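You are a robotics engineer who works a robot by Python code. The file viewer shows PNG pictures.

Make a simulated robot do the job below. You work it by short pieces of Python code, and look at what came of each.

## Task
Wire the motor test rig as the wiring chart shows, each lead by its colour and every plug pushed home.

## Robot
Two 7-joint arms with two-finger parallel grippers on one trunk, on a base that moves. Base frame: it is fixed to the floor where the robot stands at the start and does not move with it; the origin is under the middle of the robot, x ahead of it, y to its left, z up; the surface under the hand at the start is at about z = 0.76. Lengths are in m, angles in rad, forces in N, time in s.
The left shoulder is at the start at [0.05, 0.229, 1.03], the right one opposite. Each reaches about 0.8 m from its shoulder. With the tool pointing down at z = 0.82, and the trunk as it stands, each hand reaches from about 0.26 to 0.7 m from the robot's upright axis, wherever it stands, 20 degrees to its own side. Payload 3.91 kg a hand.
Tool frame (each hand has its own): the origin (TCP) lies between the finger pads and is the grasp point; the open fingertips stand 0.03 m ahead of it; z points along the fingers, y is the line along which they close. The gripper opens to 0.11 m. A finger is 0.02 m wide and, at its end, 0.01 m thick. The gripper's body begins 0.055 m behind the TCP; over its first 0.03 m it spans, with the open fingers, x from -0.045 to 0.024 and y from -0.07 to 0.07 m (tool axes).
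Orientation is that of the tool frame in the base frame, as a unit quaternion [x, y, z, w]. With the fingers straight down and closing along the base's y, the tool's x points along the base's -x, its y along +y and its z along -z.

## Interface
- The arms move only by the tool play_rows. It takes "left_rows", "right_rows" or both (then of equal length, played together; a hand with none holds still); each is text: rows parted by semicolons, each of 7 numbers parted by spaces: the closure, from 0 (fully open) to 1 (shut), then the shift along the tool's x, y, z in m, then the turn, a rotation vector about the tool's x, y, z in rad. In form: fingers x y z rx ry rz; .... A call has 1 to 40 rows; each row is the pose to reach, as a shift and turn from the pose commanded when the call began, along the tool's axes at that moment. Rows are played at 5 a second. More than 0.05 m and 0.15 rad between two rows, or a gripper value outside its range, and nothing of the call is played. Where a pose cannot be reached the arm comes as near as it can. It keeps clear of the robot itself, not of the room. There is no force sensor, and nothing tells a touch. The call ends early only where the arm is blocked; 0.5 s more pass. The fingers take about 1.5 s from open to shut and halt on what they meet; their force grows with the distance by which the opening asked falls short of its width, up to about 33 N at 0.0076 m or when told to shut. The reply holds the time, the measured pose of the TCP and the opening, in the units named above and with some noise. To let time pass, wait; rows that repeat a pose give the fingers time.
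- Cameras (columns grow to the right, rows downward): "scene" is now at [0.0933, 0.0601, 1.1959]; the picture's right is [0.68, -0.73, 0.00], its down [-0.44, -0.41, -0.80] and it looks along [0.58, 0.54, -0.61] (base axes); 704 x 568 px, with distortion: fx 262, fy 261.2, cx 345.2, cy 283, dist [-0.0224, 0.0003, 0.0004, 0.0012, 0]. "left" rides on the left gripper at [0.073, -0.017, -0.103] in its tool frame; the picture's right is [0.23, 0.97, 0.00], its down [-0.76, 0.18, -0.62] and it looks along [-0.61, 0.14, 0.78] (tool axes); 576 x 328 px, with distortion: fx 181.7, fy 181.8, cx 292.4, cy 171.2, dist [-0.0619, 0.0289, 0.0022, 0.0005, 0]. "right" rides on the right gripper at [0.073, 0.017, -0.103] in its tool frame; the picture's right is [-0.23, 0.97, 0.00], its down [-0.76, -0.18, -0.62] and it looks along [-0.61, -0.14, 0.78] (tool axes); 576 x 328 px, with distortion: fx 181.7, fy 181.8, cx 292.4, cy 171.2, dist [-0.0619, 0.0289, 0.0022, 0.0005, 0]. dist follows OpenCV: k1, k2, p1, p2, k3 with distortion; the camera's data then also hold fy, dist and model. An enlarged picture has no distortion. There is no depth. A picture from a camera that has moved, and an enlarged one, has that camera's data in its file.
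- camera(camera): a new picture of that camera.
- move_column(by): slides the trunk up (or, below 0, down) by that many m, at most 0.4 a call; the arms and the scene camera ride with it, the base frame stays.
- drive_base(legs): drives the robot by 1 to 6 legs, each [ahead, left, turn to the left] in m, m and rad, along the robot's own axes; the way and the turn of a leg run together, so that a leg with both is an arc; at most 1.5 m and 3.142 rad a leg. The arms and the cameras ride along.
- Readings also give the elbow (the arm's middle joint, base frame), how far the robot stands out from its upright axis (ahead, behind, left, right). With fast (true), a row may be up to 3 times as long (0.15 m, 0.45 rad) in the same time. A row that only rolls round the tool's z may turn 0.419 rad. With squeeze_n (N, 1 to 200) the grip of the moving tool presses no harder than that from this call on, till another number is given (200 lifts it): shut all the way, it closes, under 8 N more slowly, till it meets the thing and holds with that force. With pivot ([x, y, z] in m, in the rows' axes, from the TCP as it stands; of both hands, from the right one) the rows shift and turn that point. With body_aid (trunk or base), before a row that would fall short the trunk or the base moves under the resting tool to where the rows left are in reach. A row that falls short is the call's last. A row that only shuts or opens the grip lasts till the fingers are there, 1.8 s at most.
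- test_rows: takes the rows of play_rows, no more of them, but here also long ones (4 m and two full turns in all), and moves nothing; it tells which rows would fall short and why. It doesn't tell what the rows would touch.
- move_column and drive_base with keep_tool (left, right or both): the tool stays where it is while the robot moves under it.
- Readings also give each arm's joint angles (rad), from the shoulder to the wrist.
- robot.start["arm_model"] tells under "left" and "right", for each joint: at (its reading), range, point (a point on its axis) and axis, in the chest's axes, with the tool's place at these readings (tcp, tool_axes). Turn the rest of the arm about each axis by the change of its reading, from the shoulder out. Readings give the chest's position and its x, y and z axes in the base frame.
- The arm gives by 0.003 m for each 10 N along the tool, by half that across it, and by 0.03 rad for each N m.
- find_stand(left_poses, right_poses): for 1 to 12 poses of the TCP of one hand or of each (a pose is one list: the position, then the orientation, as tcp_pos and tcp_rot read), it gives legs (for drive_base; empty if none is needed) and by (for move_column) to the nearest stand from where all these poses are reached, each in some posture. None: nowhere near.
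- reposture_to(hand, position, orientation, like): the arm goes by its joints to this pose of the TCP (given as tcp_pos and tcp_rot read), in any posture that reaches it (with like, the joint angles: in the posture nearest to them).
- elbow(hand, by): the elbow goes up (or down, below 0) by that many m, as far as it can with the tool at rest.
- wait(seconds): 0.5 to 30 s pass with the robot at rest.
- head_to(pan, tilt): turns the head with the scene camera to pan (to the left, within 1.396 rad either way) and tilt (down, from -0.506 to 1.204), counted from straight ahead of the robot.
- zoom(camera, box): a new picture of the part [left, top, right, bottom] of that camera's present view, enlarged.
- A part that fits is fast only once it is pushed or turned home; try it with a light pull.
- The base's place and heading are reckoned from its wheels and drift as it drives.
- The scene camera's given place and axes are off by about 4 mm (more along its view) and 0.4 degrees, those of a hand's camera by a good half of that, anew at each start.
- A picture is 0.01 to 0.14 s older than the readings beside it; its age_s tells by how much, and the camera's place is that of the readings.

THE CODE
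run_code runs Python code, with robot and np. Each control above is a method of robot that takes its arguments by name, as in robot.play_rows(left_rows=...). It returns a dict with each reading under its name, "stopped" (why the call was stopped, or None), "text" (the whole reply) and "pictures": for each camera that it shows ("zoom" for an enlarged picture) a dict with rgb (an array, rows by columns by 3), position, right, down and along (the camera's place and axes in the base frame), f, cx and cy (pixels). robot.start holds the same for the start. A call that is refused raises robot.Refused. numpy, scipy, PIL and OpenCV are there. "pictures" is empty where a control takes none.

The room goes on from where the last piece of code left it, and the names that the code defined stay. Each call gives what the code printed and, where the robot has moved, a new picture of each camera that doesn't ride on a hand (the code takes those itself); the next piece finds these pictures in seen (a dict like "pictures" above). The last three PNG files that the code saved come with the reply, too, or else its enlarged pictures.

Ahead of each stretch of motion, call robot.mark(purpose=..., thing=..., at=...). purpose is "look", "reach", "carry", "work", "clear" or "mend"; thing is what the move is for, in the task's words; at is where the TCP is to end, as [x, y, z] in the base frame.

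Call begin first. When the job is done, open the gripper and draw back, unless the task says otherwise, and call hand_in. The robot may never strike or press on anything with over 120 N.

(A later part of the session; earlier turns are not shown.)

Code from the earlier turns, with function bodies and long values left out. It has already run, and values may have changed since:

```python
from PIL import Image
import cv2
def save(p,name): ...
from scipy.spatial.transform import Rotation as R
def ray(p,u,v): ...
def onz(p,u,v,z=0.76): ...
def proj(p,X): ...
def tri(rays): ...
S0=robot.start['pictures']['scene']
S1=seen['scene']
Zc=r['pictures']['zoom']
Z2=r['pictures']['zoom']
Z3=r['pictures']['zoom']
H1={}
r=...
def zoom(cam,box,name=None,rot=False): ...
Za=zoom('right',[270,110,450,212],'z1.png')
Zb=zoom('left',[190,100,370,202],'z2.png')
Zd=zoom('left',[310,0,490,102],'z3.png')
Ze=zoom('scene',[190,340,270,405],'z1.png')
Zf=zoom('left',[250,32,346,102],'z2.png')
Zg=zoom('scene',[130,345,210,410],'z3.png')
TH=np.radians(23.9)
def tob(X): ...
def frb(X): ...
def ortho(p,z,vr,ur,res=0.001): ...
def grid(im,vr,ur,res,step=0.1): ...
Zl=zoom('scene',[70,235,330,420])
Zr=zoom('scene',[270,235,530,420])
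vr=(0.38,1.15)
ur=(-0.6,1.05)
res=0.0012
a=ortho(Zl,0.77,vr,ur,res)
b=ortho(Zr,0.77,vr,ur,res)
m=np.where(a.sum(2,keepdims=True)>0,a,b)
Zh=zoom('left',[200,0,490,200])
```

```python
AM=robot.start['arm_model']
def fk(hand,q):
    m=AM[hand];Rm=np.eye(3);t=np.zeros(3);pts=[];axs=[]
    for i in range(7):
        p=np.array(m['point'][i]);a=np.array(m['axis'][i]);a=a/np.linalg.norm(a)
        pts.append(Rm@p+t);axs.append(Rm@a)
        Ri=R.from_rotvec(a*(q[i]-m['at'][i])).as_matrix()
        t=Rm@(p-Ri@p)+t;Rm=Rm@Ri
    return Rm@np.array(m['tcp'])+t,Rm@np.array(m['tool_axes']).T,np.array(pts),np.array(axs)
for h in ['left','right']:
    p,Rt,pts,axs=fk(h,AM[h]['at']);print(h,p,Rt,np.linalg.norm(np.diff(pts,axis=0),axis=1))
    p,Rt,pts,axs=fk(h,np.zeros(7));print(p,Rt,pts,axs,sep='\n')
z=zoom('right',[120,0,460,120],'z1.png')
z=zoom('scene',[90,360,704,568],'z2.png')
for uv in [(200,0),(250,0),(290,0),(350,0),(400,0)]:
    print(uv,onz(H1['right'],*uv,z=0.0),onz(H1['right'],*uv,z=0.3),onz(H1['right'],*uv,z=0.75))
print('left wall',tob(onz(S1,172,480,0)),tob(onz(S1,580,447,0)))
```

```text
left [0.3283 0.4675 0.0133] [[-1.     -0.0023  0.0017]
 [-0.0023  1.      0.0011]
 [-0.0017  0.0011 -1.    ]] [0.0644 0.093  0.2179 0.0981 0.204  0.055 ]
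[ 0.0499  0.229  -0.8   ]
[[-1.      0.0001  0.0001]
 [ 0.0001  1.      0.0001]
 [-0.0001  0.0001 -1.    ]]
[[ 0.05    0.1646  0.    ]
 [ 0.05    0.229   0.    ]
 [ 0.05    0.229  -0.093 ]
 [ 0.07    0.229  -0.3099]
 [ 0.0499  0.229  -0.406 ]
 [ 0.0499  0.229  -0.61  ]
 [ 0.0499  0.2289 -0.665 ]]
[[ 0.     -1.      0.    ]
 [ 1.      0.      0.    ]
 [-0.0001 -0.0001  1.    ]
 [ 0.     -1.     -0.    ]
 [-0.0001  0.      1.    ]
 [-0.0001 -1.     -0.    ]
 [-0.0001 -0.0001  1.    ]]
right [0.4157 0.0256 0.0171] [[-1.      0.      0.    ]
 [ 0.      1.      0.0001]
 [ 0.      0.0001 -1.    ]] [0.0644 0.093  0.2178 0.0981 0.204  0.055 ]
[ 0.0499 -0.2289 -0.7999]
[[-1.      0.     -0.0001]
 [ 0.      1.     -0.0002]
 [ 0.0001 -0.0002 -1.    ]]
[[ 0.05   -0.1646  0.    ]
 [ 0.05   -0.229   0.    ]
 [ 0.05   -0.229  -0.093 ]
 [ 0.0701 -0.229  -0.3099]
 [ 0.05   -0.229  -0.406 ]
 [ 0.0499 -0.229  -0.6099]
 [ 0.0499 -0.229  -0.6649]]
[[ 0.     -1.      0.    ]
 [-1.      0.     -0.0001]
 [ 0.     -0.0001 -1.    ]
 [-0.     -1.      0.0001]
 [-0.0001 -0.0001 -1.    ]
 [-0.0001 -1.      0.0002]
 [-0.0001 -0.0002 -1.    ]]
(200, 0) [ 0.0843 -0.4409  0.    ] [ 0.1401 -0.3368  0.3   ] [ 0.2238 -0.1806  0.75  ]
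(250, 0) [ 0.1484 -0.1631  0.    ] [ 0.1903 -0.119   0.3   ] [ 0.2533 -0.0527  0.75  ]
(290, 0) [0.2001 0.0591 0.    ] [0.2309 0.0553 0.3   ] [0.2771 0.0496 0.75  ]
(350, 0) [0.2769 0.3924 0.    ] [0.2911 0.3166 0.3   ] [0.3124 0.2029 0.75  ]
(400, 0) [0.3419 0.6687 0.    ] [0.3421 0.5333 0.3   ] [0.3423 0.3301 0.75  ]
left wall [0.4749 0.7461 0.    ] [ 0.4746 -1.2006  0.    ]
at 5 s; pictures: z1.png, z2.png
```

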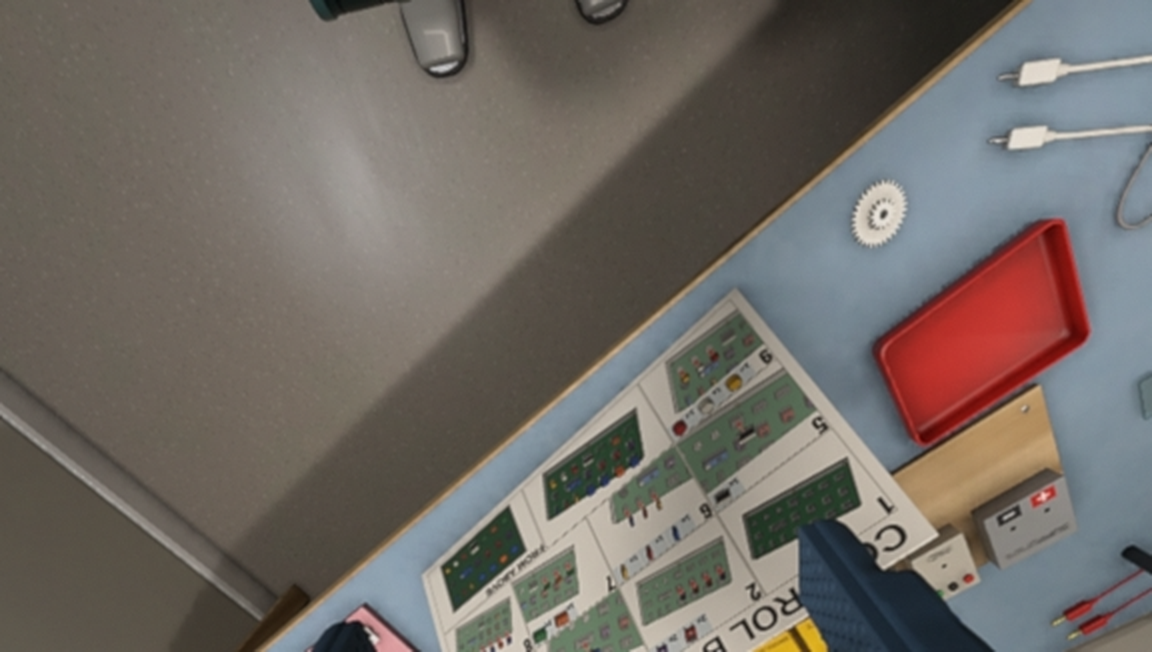

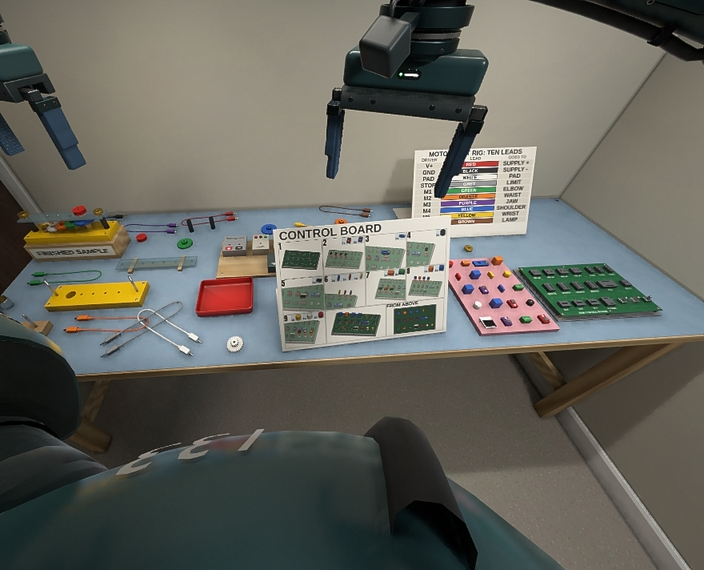

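```python
z=zoom('right',[120,0,460,120])
for uv in [(220,38),(300,11),(162,9),(200,1)]:
    print(uv,[onz(z,*uv,z=h) for h in (0.03,0.4,0.6,0.9)])
from scipy.optimize import least_squares
def toolR(zdir,xhint):
    z=np.array(zdir,float);z/=np.linalg.norm(z);x=np.array(xhint,float);x=x-z*(x@z);x/=np.linalg.norm(x)
    return np.stack([x,np.cross(z,x),z],1)
def leanR(az,tilt,cam='under'):
    # hand body lies toward azimuth az (bench frame, 0=+v, 90=+u) of the tips, tilt from the vertical
    e=np.array([np.cos(np.radians(az)),np.sin(np.radians(az)),0]);t=np.radians(tilt);k=np.array([0,0,1.])
    z=-np.cos(t)*k-np.sin(t)*e; x=np.cos(t)*e-np.sin(t)*k
    return toolR(z,x if cam=='under' else -x)
def ik(hand,p,Rt,q0,w=1e-3):
    rg=np.array(AM[hand]['range']);q0=np.clip(q0,rg[:,0]+0.031,rg[:,1]-0.031)
    def f(q):
        a,b,_,_=fk(hand,q);return np.r_[a-p,0.2*R.from_matrix(b@Rt.T).as_rotvec(),w*(q-q0)]
    s=least_squares(f,q0,bounds=(rg[:,0]+0.03,rg[:,1]-0.03),max_nfev=60)
    return s.x,np.linalg.norm(s.fun[:6])
def chart_clear(pts_b):
    # distance of forearm axis to the chart's top edge
    A=np.array([0.596,-0.013,1.03]);B=np.array([0.614,-0.43,1.03])
    E=A+np.linspace(0,1,30)[:,None]*(B-A)
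    F=np.concatenate([pts_b[i]+np.linspace(0,1,20)[:,None]*(pts_b[i+1]-pts_b[i]) for i in (1,3,5)for _ in [0]]+[pts_b[4]+np.linspace(0,1,20)[:,None]*(pts_b[5]-pts_b[4])])
    return np.min(np.linalg.norm(E[:,None]-F[None],axis=2))
rng=np.random.default_rng(0)
def iks(hand,p,Rt,n=12):
    rg=np.array(AM[hand]['range']);out=[]
    for i in range(n):
        q,e=ik(hand,p,Rt,rng.uniform(rg[:,0],rg[:,1]))
        if e<1e-3: out.append(q)
    return out
for vb,zc in [(0.22,1.27),(0.26,1.27),(0.26,1.2)]:
  for sock in [(0.71,-0.15),(0.785,-0.15)]:
    for du in [0.0,0.15,0.3]:
        ch=np.array([vb,sock[1]+du,zc]);Rt=leanR(-90,35)
        p=np.array([sock[0],sock[1],0.826])-0.022*Rt[:,2]
        qs=iks('right',p-ch,Rt,8)
        best=sorted([(chart_clear(fk('right',q)[2]+ch),q) for q in qs],key=lambda a:-a[0])[:1]
        print(vb,zc,sock,du,len(qs),best)
```

```text
(220, 38) [array([ 0.1068, -0.1411,  0.03  ]), array([ 0.171 , -0.0914,  0.4   ]), array([ 0.2057, -0.0646,  0.6   ]), array([ 0.2577, -0.0243,  0.9   ])]
(300, 11) [array([0.1078, 0.1189, 0.03  ]), array([0.1717, 0.0978, 0.4   ]), array([0.2063, 0.0864, 0.6   ]), array([0.2581, 0.0693, 0.9   ])]
(162, 9) [array([ 0.0091, -0.2906,  0.03  ]), array([ 0.0999, -0.2002,  0.4   ]), array([ 0.149 , -0.1514,  0.6   ]), array([ 0.2226, -0.0781,  0.9   ])]
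(200, 1) [array([ 0.0202, -0.1709,  0.03  ]), array([ 0.1079, -0.1132,  0.4   ]), array([ 0.1554, -0.0819,  0.6   ]), array([ 0.2266, -0.0351,  0.9   ])]
0.22 1.27 (0.71, -0.15) 0.0 2 [(np.float64(0.07790513990060688), array([ 1.5014,  0.1297, -2.5356,  1.1904,  0.0211,  0.3987,  1.4053]))]
0.22 1.27 (0.71, -0.15) 0.15 5 [(np.float64(0.07411999828223971), array([ 1.4407, -0.3714,  2.3569,  1.2492, -1.3367, -1.2556, -2.6531]))]
0.22 1.27 (0.71, -0.15) 0.3 5 [(np.float64(0.07893569692819172), array([1.4566, 0.0861, 2.5354, 1.025 , 1.4244, 1.2534, 0.4256]))]
0.22 1.27 (0.785, -0.15) 0.0 3 [(np.float64(0.03946515382019675), array([ 1.0116,  0.1233, -1.3283,  0.6412, -1.4083,  0.9874,  1.8095]))]
0.22 1.27 (0.785, -0.15) 0.15 3 [(np.float64(0.107931878984094), array([ 1.3842, -0.1369,  2.5356,  0.7387,  1.4561,  1.1542,  0.8198]))]
0.22 1.27 (0.785, -0.15) 0.3 0 []
0.26 1.27 (0.71, -0.15) 0.0 3 [(np.float64(0.06276026597470273), array([ 1.2206,  0.4185, -1.9551,  1.3871, -1.2882,  0.5163,  2.2682]))]
0.26 1.27 (0.71, -0.15) 0.15 3 [(np.float64(0.08845849319845452), array([ 1.5419, -0.349 ,  2.5356,  1.4413,  1.7553,  1.1639,  0.3224]))]
0.26 1.27 (0.71, -0.15) 0.3 6 [(np.float64(0.050740564165406815), array([ 1.2822,  0.9418, -2.0819,  1.2393, -0.6327,  0.8087,  1.2723]))]
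0.26 1.27 (0.785, -0.15) 0.0 4 [(np.float64(0.08311721945383341), array([ 1.1718,  0.2727, -1.8239,  0.9798, -1.0554,  0.7159,  1.9345]))]
0.26 1.27 (0.785, -0.15) 0.15 4 [(np.float64(0.13163717729149105), array([ 1.471 , -0.2265,  2.5356,  1.0472, -1.5716, -1.1398, -2.5267]))]
0.26 1.27 (0.785, -0.15) 0.3 6 [(np.float64(0.12355448432438125), array([1.3764, 0.1202, 2.5029, 0.7782, 1.4167, 1.2978, 0.5899]))]
0.26 1.2 (0.71, -0.15) 0.0 2 [(np.float64(0.06127745775603715), array([ 0.479 ,  0.2162, -0.6074,  1.5685, -2.2013,  1.4705,  2.2303]))]
0.26 1.2 (0.71, -0.15) 0.15 4 [(np.float64(0.05596196323928355), array([ 0.3587,  0.4399, -0.3207,  1.6212,  1.1052, -1.5997, -1.1654]))]
0.26 1.2 (0.71, -0.15) 0.3 4 [(np.float64(0.0779680691958619), array([ 1.401 , -0.2323,  1.9976,  1.4285,  1.8609,  1.6765,  0.2762]))]
0.26 1.2 (0.785, -0.15) 0.0 4 [(np.float64(0.09549977911775999), array([ 1.4402,  0.3186, -2.0586,  1.1962, -0.8415,  0.6422,  2.0058]))]
0.26 1.2 (0.785, -0.15) 0.15 2 [(np.float64(0.07012735839163584), array([ 0.5845, -0.1069,  0.2995,  1.2547, -2.7723,  1.8963,  1.4904]))]
0.26 1.2 (0.785, -0.15) 0.3 3 [(np.float64(0.040905533402868885), array([ 0.6479,  0.5516, -0.2647,  1.0319,  1.2087, -1.6627, -1.6015]))]
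at 5 s; pictures: 026_zoom.png
```

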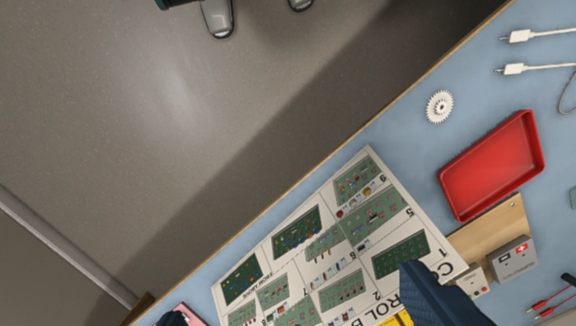

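```python
ST={}
def upd(r):
    for k,v in r.items():
        if k not in('pictures','text'): ST[k]=v
    if r.get('stopped'): print('STOPPED',r['stopped'])
    return r
upd(robot.camera(camera='scene'))
RB=R.from_euler('z',TH).as_matrix()   # bench -> base
def base_b():
    x,y,h=ST['robot x, y, heading'];p=tob([x,y,0]);return np.array([p[0],p[1],h-TH])
def leg_to(v,u,h=0.0):
    b=base_b();d=R.from_euler('z',-b[2]).as_matrix()[:2,:2]@np.array([v-b[0],u-b[1]]);t=h-b[2]
    if abs(t)<1e-4: return [float(d[0]),float(d[1]),float(t)]
    V=np.array([[np.sin(t),-(1-np.cos(t))],[1-np.cos(t),np.sin(t)]])/t
    a=np.linalg.solve(V,d);return [float(a[0]),float(a[1]),float(t)]
def tcp(h):
    return tob(ST[h+'_tcp_pos']),RB.T@R.from_quat(ST[h+'_tcp_rot']).as_matrix()
def mark(p,thing,at): robot.mark(purpose=p,thing=thing,at=[float(a) for a in frb(at)])
lg=leg_to(0.24,0.08);print(lg)
mark('reach','grey lead',[0.24+0.328,0.08+0.467,1.283])
r=upd(robot.drive_base(legs=[lg]));print(r['text']);print(base_b())
r=upd(robot.head_to(pan=0.0,tilt=0.85))
H2={}
for c in ['left','right']:
    p=robot.camera(camera=c)['pictures'][c];H2[c]=p
    Image.fromarray(p['rgb']).resize((1152,656),Image.LANCZOS).rotate(180).save(c+'.png')
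```

```text
Traceback (most recent call last):
  File "code13", line 20, in <module>
    lg=leg_to(0.24,0.08);print(lg)
  File "code13", line 13, in leg_to
    b=base_b();d=R.from_euler('z',-b[2]).as_matrix()[:2,:2]@np.array([v-b[0],u-b[1]]);t=h-b[2]
  File "code13", line 11, in base_b
    x,y,h=ST['robot x, y, heading'];p=tob([x,y,0]);return np.array([p[0],p[1],h-TH])
          ~~^^^^^^^^^^^^^^^^^^^^^^^
KeyError: 'robot x, y, heading'
at 5 s; pictures: none, as the robot has not moved
```

```python
print(ST)
ST['robot x, y, heading']=[0.0021,0.0036,-0.003]
lg=leg_to(0.24,0.08);print(lg)
mark('reach','grey lead',[0.24+0.328,0.08+0.467,1.283])
r=upd(robot.drive_base(legs=[lg]));print(r['text']);print(base_b())
r=upd(robot.head_to(pan=0.0,tilt=0.85))
H2={}
for c in ['left','right']:
    p=robot.camera(camera=c)['pictures'][c];H2[c]=p
    Image.fromarray(p['rgb']).resize((1152,656),Image.LANCZOS).rotate(180).save(c+'.png')
```

```text
{'stopped': None, 'taken': ''}
[0.21683804682421318, 0.12612160642071293, 0.42013369122664473]
clock: 7.0
left_tcp_pos: [0.3032, 0.7271, 1.2812]
left_tcp_rot: [-0.204, 0.979, 0.0, 0.001]
left_opening: 0.1098
left_joint angles: [0.239, 2.028, 0.044, 1.763, 2.072, -1.758, 0.197]
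left_elbow: [0.0172, 0.6436, 1.4087]
right_tcp_pos: [0.5601, 0.357, 1.2875]
right_tcp_rot: [-0.203, 0.979, 0.0, 0.0]
right_opening: 0.11
right_joint angles: [1.974, 0.136, -1.419, 1.405, -1.199, 1.827, -1.794]
right_elbow: [0.593, 0.0679, 1.3943]
trunk travel left (down, up): [-0.489, 0.014]
robot x, y, heading: [0.1864, 0.1641, 0.406]
stands out: [0.461, 0.295, 0.573, 0.312]
chest position: [0.1872, 0.168, 1.2683]
chest axes: [[0.9175, 0.3976, -0.0006], [-0.3976, 0.9175, -0.0005], [0.0004, 0.0007, 1.0]]
head pan, tilt: [0.349, 0.7]
[ 0.2369  0.0745 -0.0111]
at 8 s; pictures: scene, left.png, right.png
```

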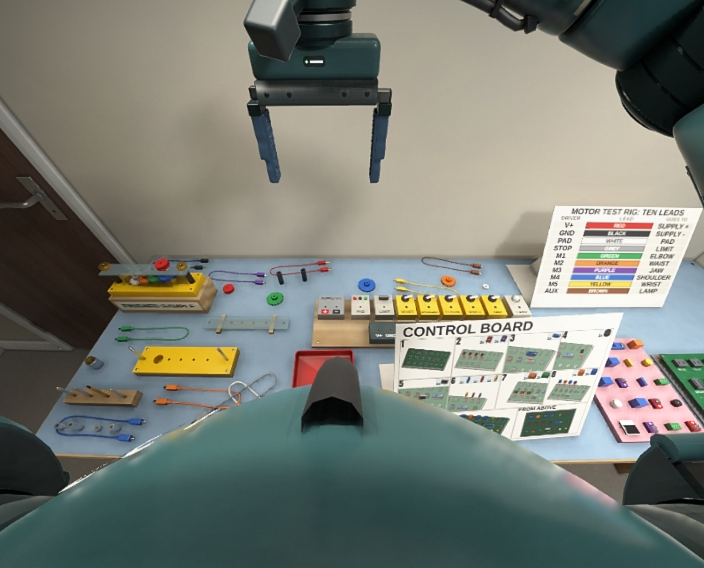

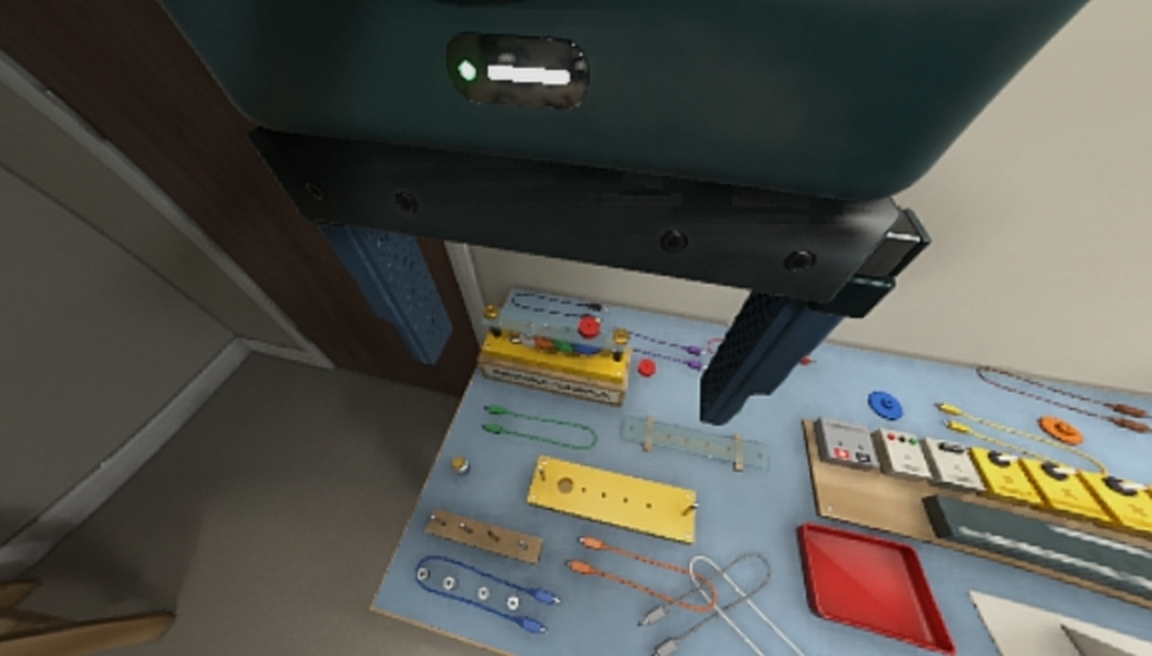

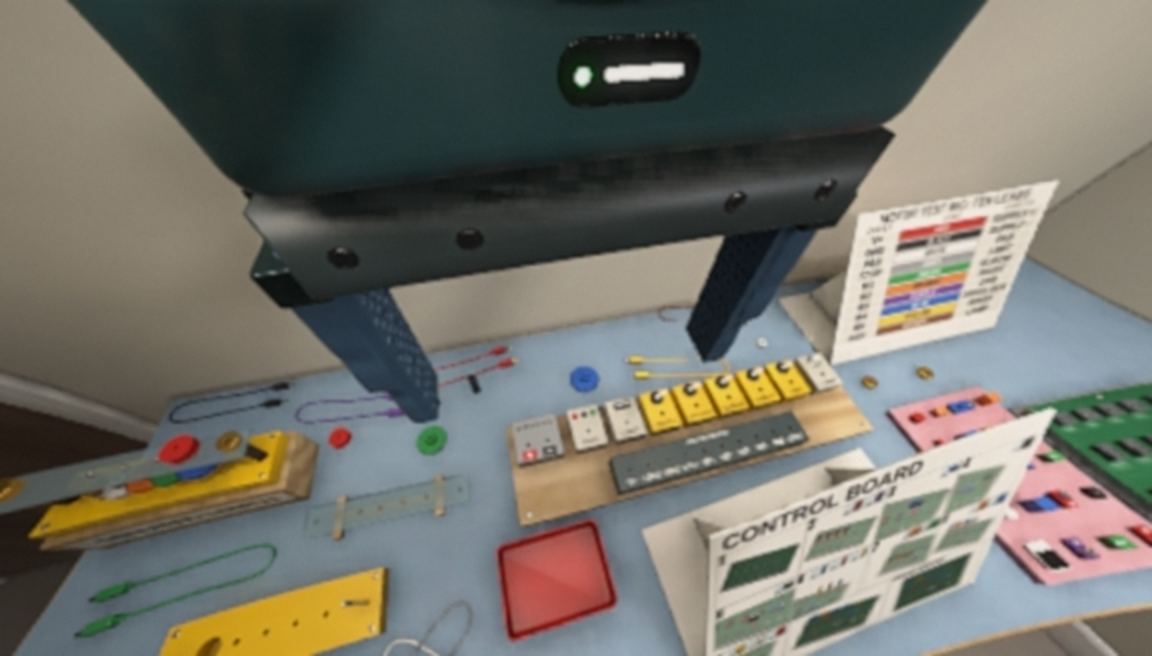

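```python
S2=seen['scene']
# right camera pictures were shown turned by 180 degrees
A1=zoom('right',[160,70,280,140],'z1.png',rot=True)
A2=zoom('right',[145,85,335,193],'z2.png',rot=True)
A3=zoom('scene',[305,270,425,366]);A4=zoom('scene',[420,250,540,346]);A5=zoom('scene',[535,195,704,320])
im=np.concatenate([A3['rgb'],A4['rgb']],1);Image.fromarray(im).save('z3.png')
```

```text
at 8 s; pictures: z1.png, z2.png, z3.png
```

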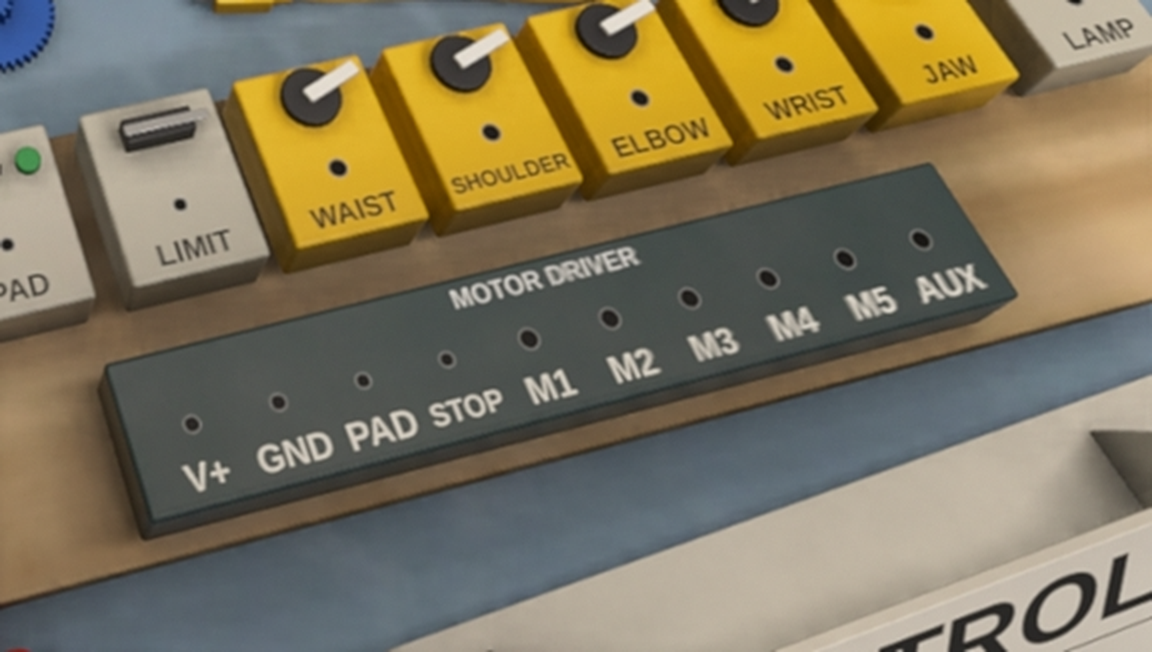

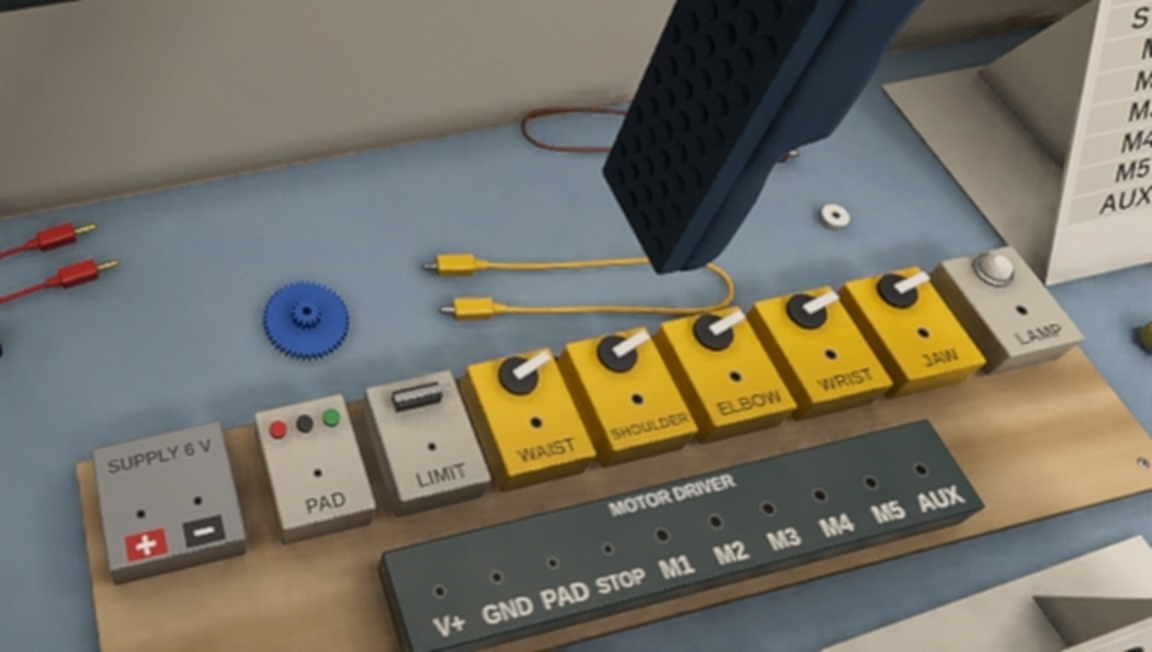

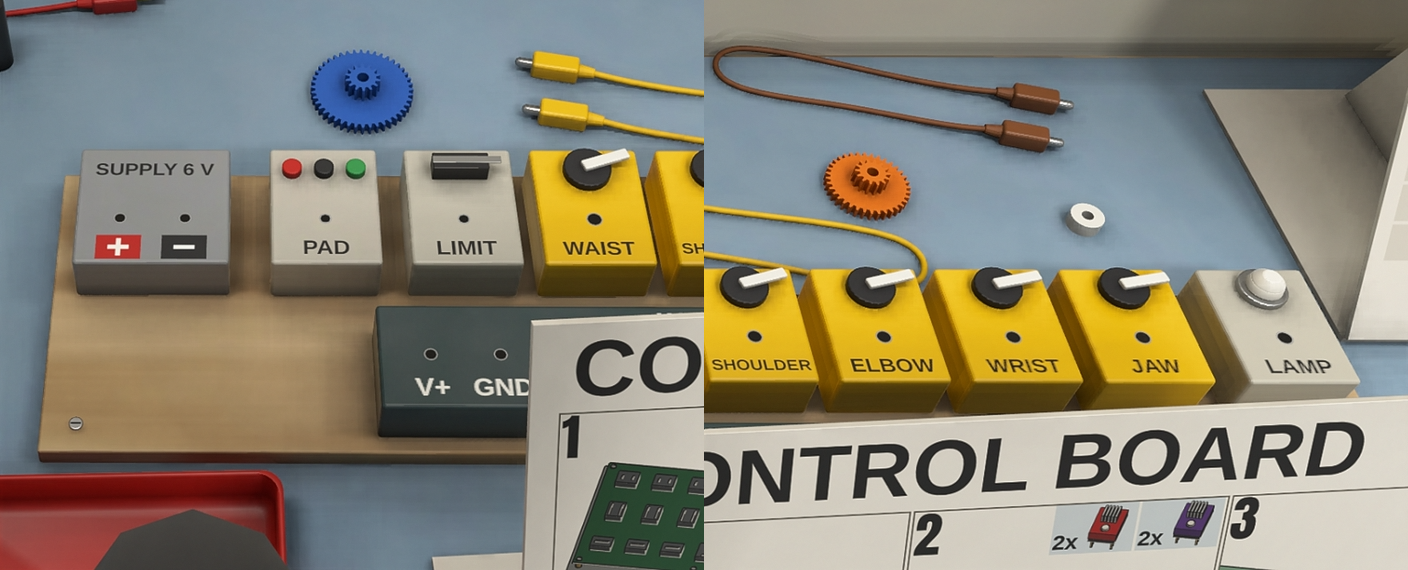

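```python
def unrot(x,y): return (575.5-(x+0.5)/2+0.0, 327.5-(y+0.5)/2+0.0)   # from the doubled, turned picture
def blob(p,uv,r=9,show=False):
    g=cv2.cvtColor(p['rgb'],cv2.COLOR_RGB2GRAY).astype(float)
    x,y=int(round(uv[0])),int(round(uv[1]))
    if x-r<0 or y-r<0 or x+r>=g.shape[1] or y+r>=g.shape[0]: return None
    w=cv2.GaussianBlur(g,(0,0),0.6)[y-r:y+r+1,x-r:x+r+1]
    w4=cv2.resize(w,None,fx=4,fy=4,interpolation=cv2.INTER_CUBIC)
    lo=w4.min();hi=np.median(w4);m=(w4<lo+0.5*(hi-lo)).astype(np.uint8)
    n,lab,st,cen=cv2.connectedComponentsWithStats(m)
    iy,ix=np.unravel_index(w4.argmin(),w4.shape);c=cen[lab[iy,ix]]
    return np.array([x-r+(c[0]+0.5)/4-0.5,y-r+(c[1]+0.5)/4-0.5])
DRV=['V+','GND','dPAD','STOP','M1','M2','M3','M4','M5','AUX'];DEV=['S+','S-','PAD','LIMIT','WAIST','SHOULDER','ELBOW','WRIST','JAW','LAMP']
OBS=[]  # (cam, stand, picture, name, uv)
for n,xy in zip(DRV,[(192,424),(278,402),(363,380),(447,359),(528,338),(609,318),(689,298),(767,278),(844,259),(920,240)]):
    OBS.append(('right',1,A1,n,blob(A1,unrot(*xy),6)))
for n,xy in zip(DEV,[(140,513),(197,500),(317,472),(431,446),(535,422),(636,399),(735,376),(830,354),(922,332),(1020,310)]):
    OBS.append(('right',1,A2,n,blob(A2,unrot(*xy),5)))
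for n,xy in zip(DEV[:5]+DRV[:2],[(120,217),(185,218),(325,218),(463,219),(594,219),(430,354),(500,354)]):
    OBS.append(('scene',1,A3,n,blob(A3,xy,8)))
for n,xy in zip(DEV[5:],[(754,337),(884,337),(1013,337),(1142,337),(1284,337)]):
    OBS.append(('scene',1,A4,n,blob(A4,(xy[0]-704,xy[1]),9)))
SOCK={}
for n in DEV+DRV[:2]:
    X,e=tri([ray(o[2],*o[4]) for o in OBS if o[3]==n]);print(n,tob(X),np.round(e,4))
B1=zoom('left',[0,40,180,142],'z1.png',rot=True)
B2=zoom('left',[170,0,310,80],'z2.png',rot=True)
```

```text
S+ [0.7767 0.1296 0.8328] [0.0012 0.0012]
S- [0.7766 0.0991 0.8323] [0.0014 0.0014]
PAD [0.7766 0.0332 0.8309] [0.0019 0.0019]
LIMIT [ 0.7769 -0.0322  0.8292] [0.0024 0.0024]
WAIST [ 0.777  -0.0941  0.8275] [0.0029 0.0029]
SHOULDER [ 0.7774 -0.1566  0.8252] [0.0034 0.0034]
ELBOW [ 0.7776 -0.2194  0.8234] [0.0038 0.0038]
WRIST [ 0.778  -0.2826  0.8214] [0.0043 0.0043]
JAW [ 0.7783 -0.3463  0.8194] [0.0047 0.0047]
LAMP [ 0.7785 -0.4162  0.8175] [0.0052 0.0052]
V+ [ 0.7056 -0.0108  0.8256] [0.0019 0.0019]
GND [ 0.7056 -0.0419  0.8248] [0.0021 0.0021]
at 8 s; pictures: z1.png, z2.png
```

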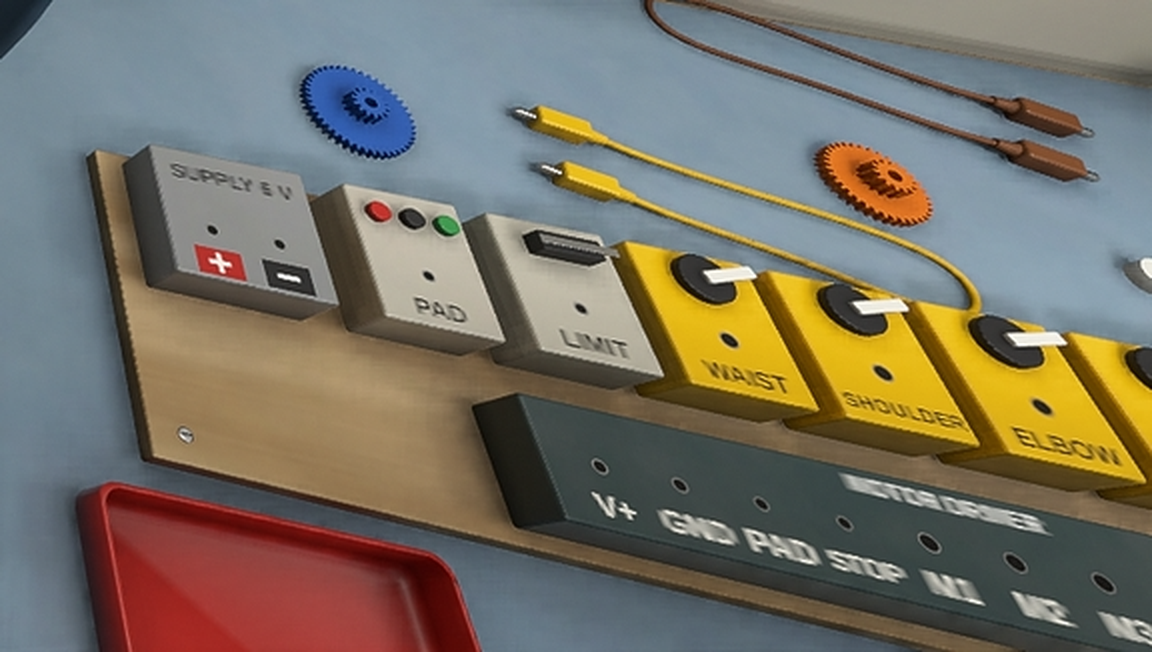

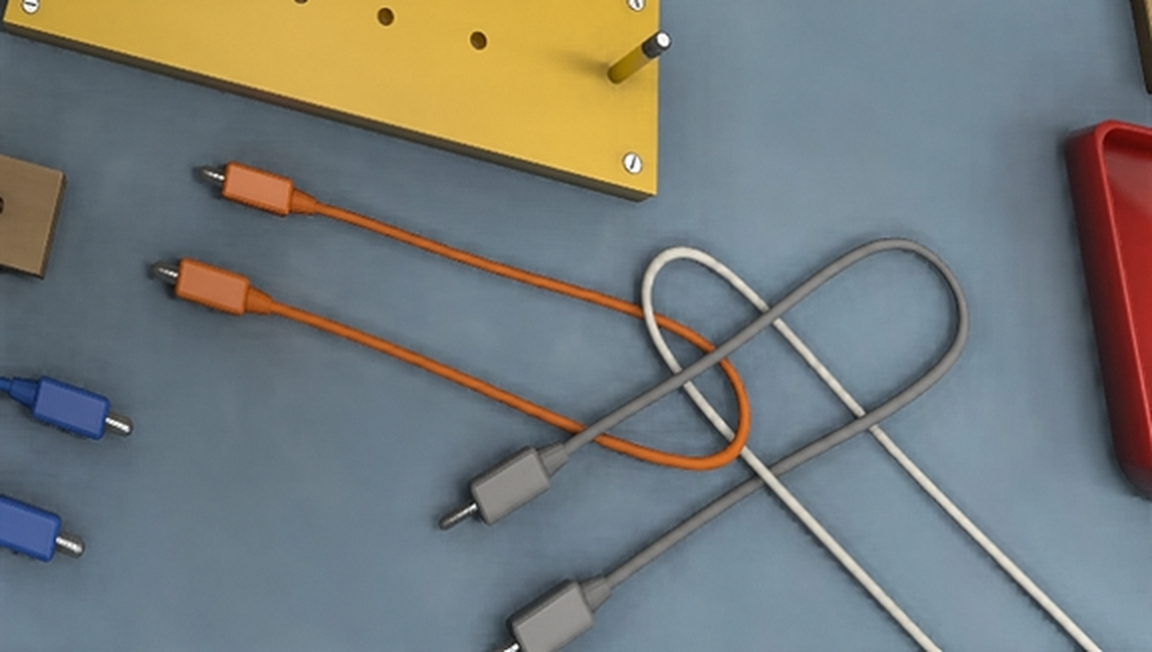

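```python
for n,xy in zip(DEV[:7]+DRV[:7],[(212,230),(279,243),(428,275),(580,308),(729,340),(884,373),(1042,406),(600,466),(680,484),(761,503),(845,522),(929,542),(1015,562),(1102,582)]):
    OBS.append(('left',1,B1,n,blob(B1,unrot(*xy),5)))
for n,xy in zip(DEV[:4],[(497,365),(446,373),(341,389),(240,406)]): OBS.append(('left',0,Zb,n,blob(Zb,(xy[0]/2,xy[1]/2),4)))
for n,xy in zip(['S+','S-','PAD','SHOULDER','ELBOW','WRIST','JAW','LAMP'],[(1017,32),(952,67),(822,138),(502,311),(413,359),(328,405),(247,449),(169,492)]): OBS.append(('right',0,Za,n,blob(Za,(xy[0]/2,xy[1]/2),4)))
for n,xy in zip(['S+','S-','PAD'],[(103,192),(135,192),(203,192)]): OBS.append(('scene',0,Z2,n,blob(Z2,xy,5)))
OBS=[o for o in OBS if o[4] is not None]
CAL={c:np.zeros(6) for c in ['scene','left','right']}
def camR(p): 
    M=np.stack([p['right'],p['down'],p['along']],1).astype(float);U,_,Vt=np.linalg.svd(M);return U@Vt
def cpose(p,cal):
    M=RB.T@camR(p);return tob(p['position'])+M@cal[:3],M@R.from_rotvec(cal[3:]).as_matrix()
def pj(p,pose,X):
    c=(np.atleast_2d(X)-pose[0])@pose[1];x=c[:,0]/c[:,2];y=c[:,1]/c[:,2]
    if p.get('dist') is not None:
        k1,k2,p1,p2,k3=p['dist'];r2=x*x+y*y;s=1+k1*r2+k2*r2**2+k3*r2**3
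        x,y=x*s+2*p1*x*y+p2*(r2+2*x*x),y*s+p1*(r2+2*y*y)+2*p2*x*y
    return np.stack([p['f']*x+p['cx'],p.get('fy',p['f'])*y+p['cy']],1).squeeze()
def rig_local(g):  # g: pitch, dv, dz, 10 device offsets
    L={n:np.array([0,-g[0]*i,0]) for i,n in enumerate(DRV)}
    L.update({n:np.array([g[1],g[3+i],g[2]]) for i,n in enumerate(DEV)});return L
def bundle(OBS,g0,st0,verbose=True):
    stands=sorted({o[1] for o in OBS});pics=[]
    for o in OBS:
        if not any(o[2] is q for q in pics): pics.append(o[2])
    pid=[[i for i,q in enumerate(pics) if q is o[2]][0] for o in OBS]
    def un(x):
        cal={c:x[6*i:6*i+6] for i,c in enumerate(['scene','left','right'])};g=x[18:31];z=x[31]
        st={s:x[32+3*i:35+3*i] for i,s in enumerate(stands)};e=x[32+3*len(stands):].reshape(-1,6);return cal,g,z,st,e
    def f(x):
        cal,g,z,st,e=un(x);L=rig_local(g);res=[];ps={}
        for o,i in zip(OBS,pid):
            s=st[o[1]];c,sn=np.cos(s[2]),np.sin(s[2]);l=L[o[3]];X=np.array([s[0]+c*l[0]-sn*l[1],s[1]+sn*l[0]+c*l[1],z+l[2]])
            if i not in ps: ps[i]=cpose(o[2],cal[o[0]]+e[i])
            res.append((pj(o[2],ps[i],X)-o[4])/0.4)
        pri=[cal['scene']/np.r_[.003,.003,.005,[.005]*3],cal['left']/np.r_[.002,.002,.003,[.003]*3],cal['right']/np.r_[.002,.002,.003,[.003]*3],(e/np.r_[[.0007]*3,[.002]*3]).ravel()]
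        return np.concatenate(res+pri)
    x0=np.r_[CAL['scene'],CAL['left'],CAL['right'],g0,0.82,np.tile(st0,len(stands)),np.zeros(6*len(pics))]
    s=least_squares(f,x0,loss='soft_l1',x_scale=0.001,max_nfev=40)
    cal,g,z,st,e=un(s.x);rr=s.fun[:2*len(OBS)].reshape(-1,2)*0.4
    if verbose: print('rms px',np.sqrt((rr**2).mean()),'max',np.abs(rr).max());print(cal,g,z,st,sep='\n')
    return cal,g,z,st,e
g0=np.r_[0.032,0.072,0.0,[0.14,0.11,0.044,-0.021,-0.083,-0.146,-0.209,-0.272,-0.336,-0.405]]
cal,G,ZS,st,e=bundle(OBS,g0,np.array([0.705,-0.011,0]))
print(e)
```

```text
rms px 0.07373306296540887 max 0.5578351687856014
{'scene': array([ 0.003 ,  0.0018,  0.0019, -0.0112, -0.0053, -0.0004]), 'left': array([-0.0003,  0.0004,  0.0002, -0.0022,  0.0006,  0.0006]), 'right': array([ 0.0017,  0.0001, -0.0016, -0.0004, -0.0028, -0.0003])}
[ 0.0321  0.0758  0.0003  0.1471  0.1151  0.0461 -0.022  -0.0861 -0.1501 -0.2141 -0.2782 -0.3423 -0.4124]
0.8002758116927549
{0: array([ 0.7112, -0.01  ,  0.0014]), 1: array([ 0.7104, -0.0147, -0.0101])}
[[ 0.      0.     -0.     -0.0002 -0.0001  0.    ]
 [ 0.0002  0.     -0.0001 -0.0003 -0.0001 -0.0005]
 [-0.      0.     -0.0001 -0.0003  0.      0.0002]
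 [ 0.0002  0.      0.0002 -0.0002 -0.0002  0.0002]
 [-0.     -0.0001 -0.     -0.      0.0002  0.0008]
 [-0.      0.0001  0.     -0.0008  0.0001 -0.0005]
 [-0.     -0.0001  0.      0.0003 -0.0007  0.0003]
 [-0.      0.     -0.     -0.0003 -0.0004 -0.0005]]
at 8 s; pictures: none, as the robot has not moved
```

```python
CAL=cal
G=np.r_[0.032,0.076,0.0,[0.147,0.115,0.046,-0.022,-0.086,-0.150,-0.214,-0.278,-0.342,-0.412]]
ORG=np.array([0.711,-0.010,0.8003])
SOCK={n:ORG+l for n,l in rig_local(G).items()}
# odometry frame -> bench frame (fixed to the rig)
class Fr: pass
def mkframe(Rb,T): 
    f=Fr();f.R=Rb;f.T=T;return f
def refit(fr,s):
    Rz=R.from_euler('z',-s[2]).as_matrix();o=np.array([s[0],s[1],0])
    return mkframe(Rz@fr.R,Rz@(fr.T-o)+np.array([ORG[0],ORG[1],0]))
F00=mkframe(RB.T.copy(),np.zeros(3));F0=refit(F00,st[0]);F1=refit(F00,st[1]);FR=F1
def tob(X): return np.asarray(X,float)@FR.R.T+FR.T
def frb(X): return (np.asarray(X,float)-FR.T)@FR.R
def cpose(p,cal):
    fr=p.get('fr',FR);M=fr.R@camR(p);return fr.R@np.asarray(p['position'])+fr.T+M@cal[:3],M@R.from_rotvec(cal[3:]).as_matrix()
def tag(p,cam,fr=None): p['cam']=cam;p['fr']=fr or FR;return p
def pose(p): return p['pose'] if 'pose' in p else cpose(p,CAL[p['cam']])
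def P(p,X): return pj(p,pose(p),X)
def cray(p,u,v):
    f=p['f'];fy=p.get('fy',f)
    if p.get('dist') is not None:
        K=np.array([[f,0,p['cx']],[0,fy,p['cy']],[0,0,1.]]);xy=cv2.undistortPoints(np.array([[[u,v]]],float),K,np.array(p['dist'],float)).ravel()
    else: xy=[(u-p['cx'])/f,(v-p['cy'])/fy]
    d=np.array([xy[0],xy[1],1.]);return d/np.linalg.norm(d)
def ray(p,u,v):
    o,M=pose(p);return o,M@cray(p,u,v)
def onz(p,u,v,z=0.76):
    o,d=ray(p,u,v); return o+d*(z-o[2])/d[2]
def tcp(h): return tob(ST[h+'_tcp_pos']),FR.R@R.from_quat(ST[h+'_tcp_rot']).as_matrix()
def chest(): return tob(ST['chest position']),FR.R@np.array(ST['chest axes']).T
def base_b():
    x,y,h=ST['robot x, y, heading'];p=tob([x,y,0]);return np.array([p[0],p[1],h+np.arctan2(FR.R[1,0],FR.R[0,0])])
def zoom(cam,box,name=None,rot=False):
    r=robot.zoom(camera=cam,box=[int(b) for b in box]); p=tag(r['pictures']['zoom'],cam)
    if name: show(p,name,rot)
    return p
def show(p,name,rot=False,im=None):
    im=Image.fromarray(p['rgb'] if im is None else im)
    if p['cam']!='scene': im=im.resize((im.width*2,im.height*2),Image.LANCZOS)
    if rot: im=im.rotate(180)
    im.save(name)
def cam(c,name=None,rot=False):
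    p=tag(robot.camera(camera=c)['pictures'][c],c)
    if name: show(p,name,rot)
    return p
for p in [S0,S1,Zc,Z2,Z3,Ze,Zg,Zl,Zr]: tag(p,'scene',F0)
for p in [H1['left'],Zb,Zd,Zf,Zh]: tag(p,'left',F0)
for p in [H1['right'],Za]: tag(p,'right',F0)
for p in [S2,A3,A4,A5]: tag(p,'scene',F1)
for p in [H2['left'],B1,B2]: tag(p,'left',F1)
for p in [H2['right'],A1,A2]: tag(p,'right',F1)
h=lambda x,y:((x+0.5)/2-0.5,(y+0.5)/2-0.5)
print(base_b())
print('TL',tri([ray(S0,453,204),ray(Z2,244,149),ray(A3,531,321),ray(H2['right'],*unrot(712,537))]))
print('TR',tri([ray(S2,623,312),ray(H1['left'],*h(80,367)),ray(H2['right'],*unrot(1056,409))]))
print('greyB tip',tri([ray(Zg,362,366),ray(Zf,*h(935,163)),ray(B2,*unrot(439,526))]))
print('greyB relief end',tri([ray(Zg,520,266),ray(Zf,*h(828,292)),ray(B2,*unrot(564,453))]))
print('orB tip',tri([ray(Zg,162,158),ray(B2,*unrot(193,173)),ray(Zd,*h(395,463))]))
print('post top',tri([ray(Z3,413,258),ray(Zb,*h(889,74)),ray(B2,*unrot(662,40))]))
print('ybase corner',tri([ray(Zb,*h(846,99)),ray(Z3,472,269)]),tri([ray(Zf,*h(774,572)),ray(Ze,144,71),ray(B2,*unrot(657,193))]))
print('board corner',tri([ray(A3,39,451),ray(B1,*unrot(142,458)),ray(Zb,*h(509,172))]))
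def ortho(p,z,vr,ur,res=0.001):
    vs=np.arange(vr[1],vr[0],-res);us=np.arange(ur[1],ur[0],-res)
    V,U=np.meshgrid(vs,us,indexing='ij')
    uv=P(p,np.stack([V,U,np.full_like(V,z)],-1).reshape(-1,3)).reshape(V.shape+(2,)).astype(np.float32)
    return cv2.remap(p['rgb'],uv[...,0],uv[...,1],cv2.INTER_CUBIC)
B3=zoom('left',[215,0,305,51],'z1.png',rot=True)
vr=(0.44,0.53);ur=(0.36,0.46)
a=grid(ortho(B3,0.768,vr,ur,0.0002),vr,ur,0.0002,0.02);b=grid(ortho(Zf,0.768,vr,ur,0.0002),vr,ur,0.0002,0.02);c=grid(ortho(Zg,0.768,vr,ur,0.0002),vr,ur,0.0002,0.02)
Image.fromarray(np.concatenate([a,b,c],1)).save('z2.png')
```

```text
[ 0.237   0.0745 -0.001 ]
TL (array([ 0.5886, -0.0119,  1.0243]), [0.0015044466885825718, 0.0006853439736462587, 0.0024390131303559702, 0.0018761783867222803])
TR (array([ 0.613 , -0.4273,  1.0253]), [0.002274404991270588, 0.002552680858971677, 0.0006244368562618963])
greyB tip (array([0.4856, 0.43  , 0.7623]), [0.000270851937745712, 0.0010817533500661715, 0.0009462211826065232])
greyB relief end (array([0.5145, 0.3916, 0.7668]), [0.0011974996817794292, 0.002284820185345571, 0.0011795439362824731])
orB tip (array([0.5658, 0.5312, 0.7628]), [0.0005720646291439296, 0.00029541150444643973, 0.0003759268116668211])
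post top (array([0.6311, 0.3815, 0.8456]), [0.0011122507507292261, 0.00040767789296093453, 0.0013178686425272229])
ybase corner (array([0.6716, 0.3656, 0.7737]), [0.0028960344347193326, 0.0028960344347192996]) (array([0.5955, 0.3655, 0.782 ]), [0.0012786711827893881, 0.000357900543885266, 0.0013382608492114336])
board corner (array([0.6805, 0.171 , 0.7624]), [0.00048276546556757496, 0.0007190378827965439, 0.0002841529637045799])
at 8 s; pictures: z1.png, z2.png
```

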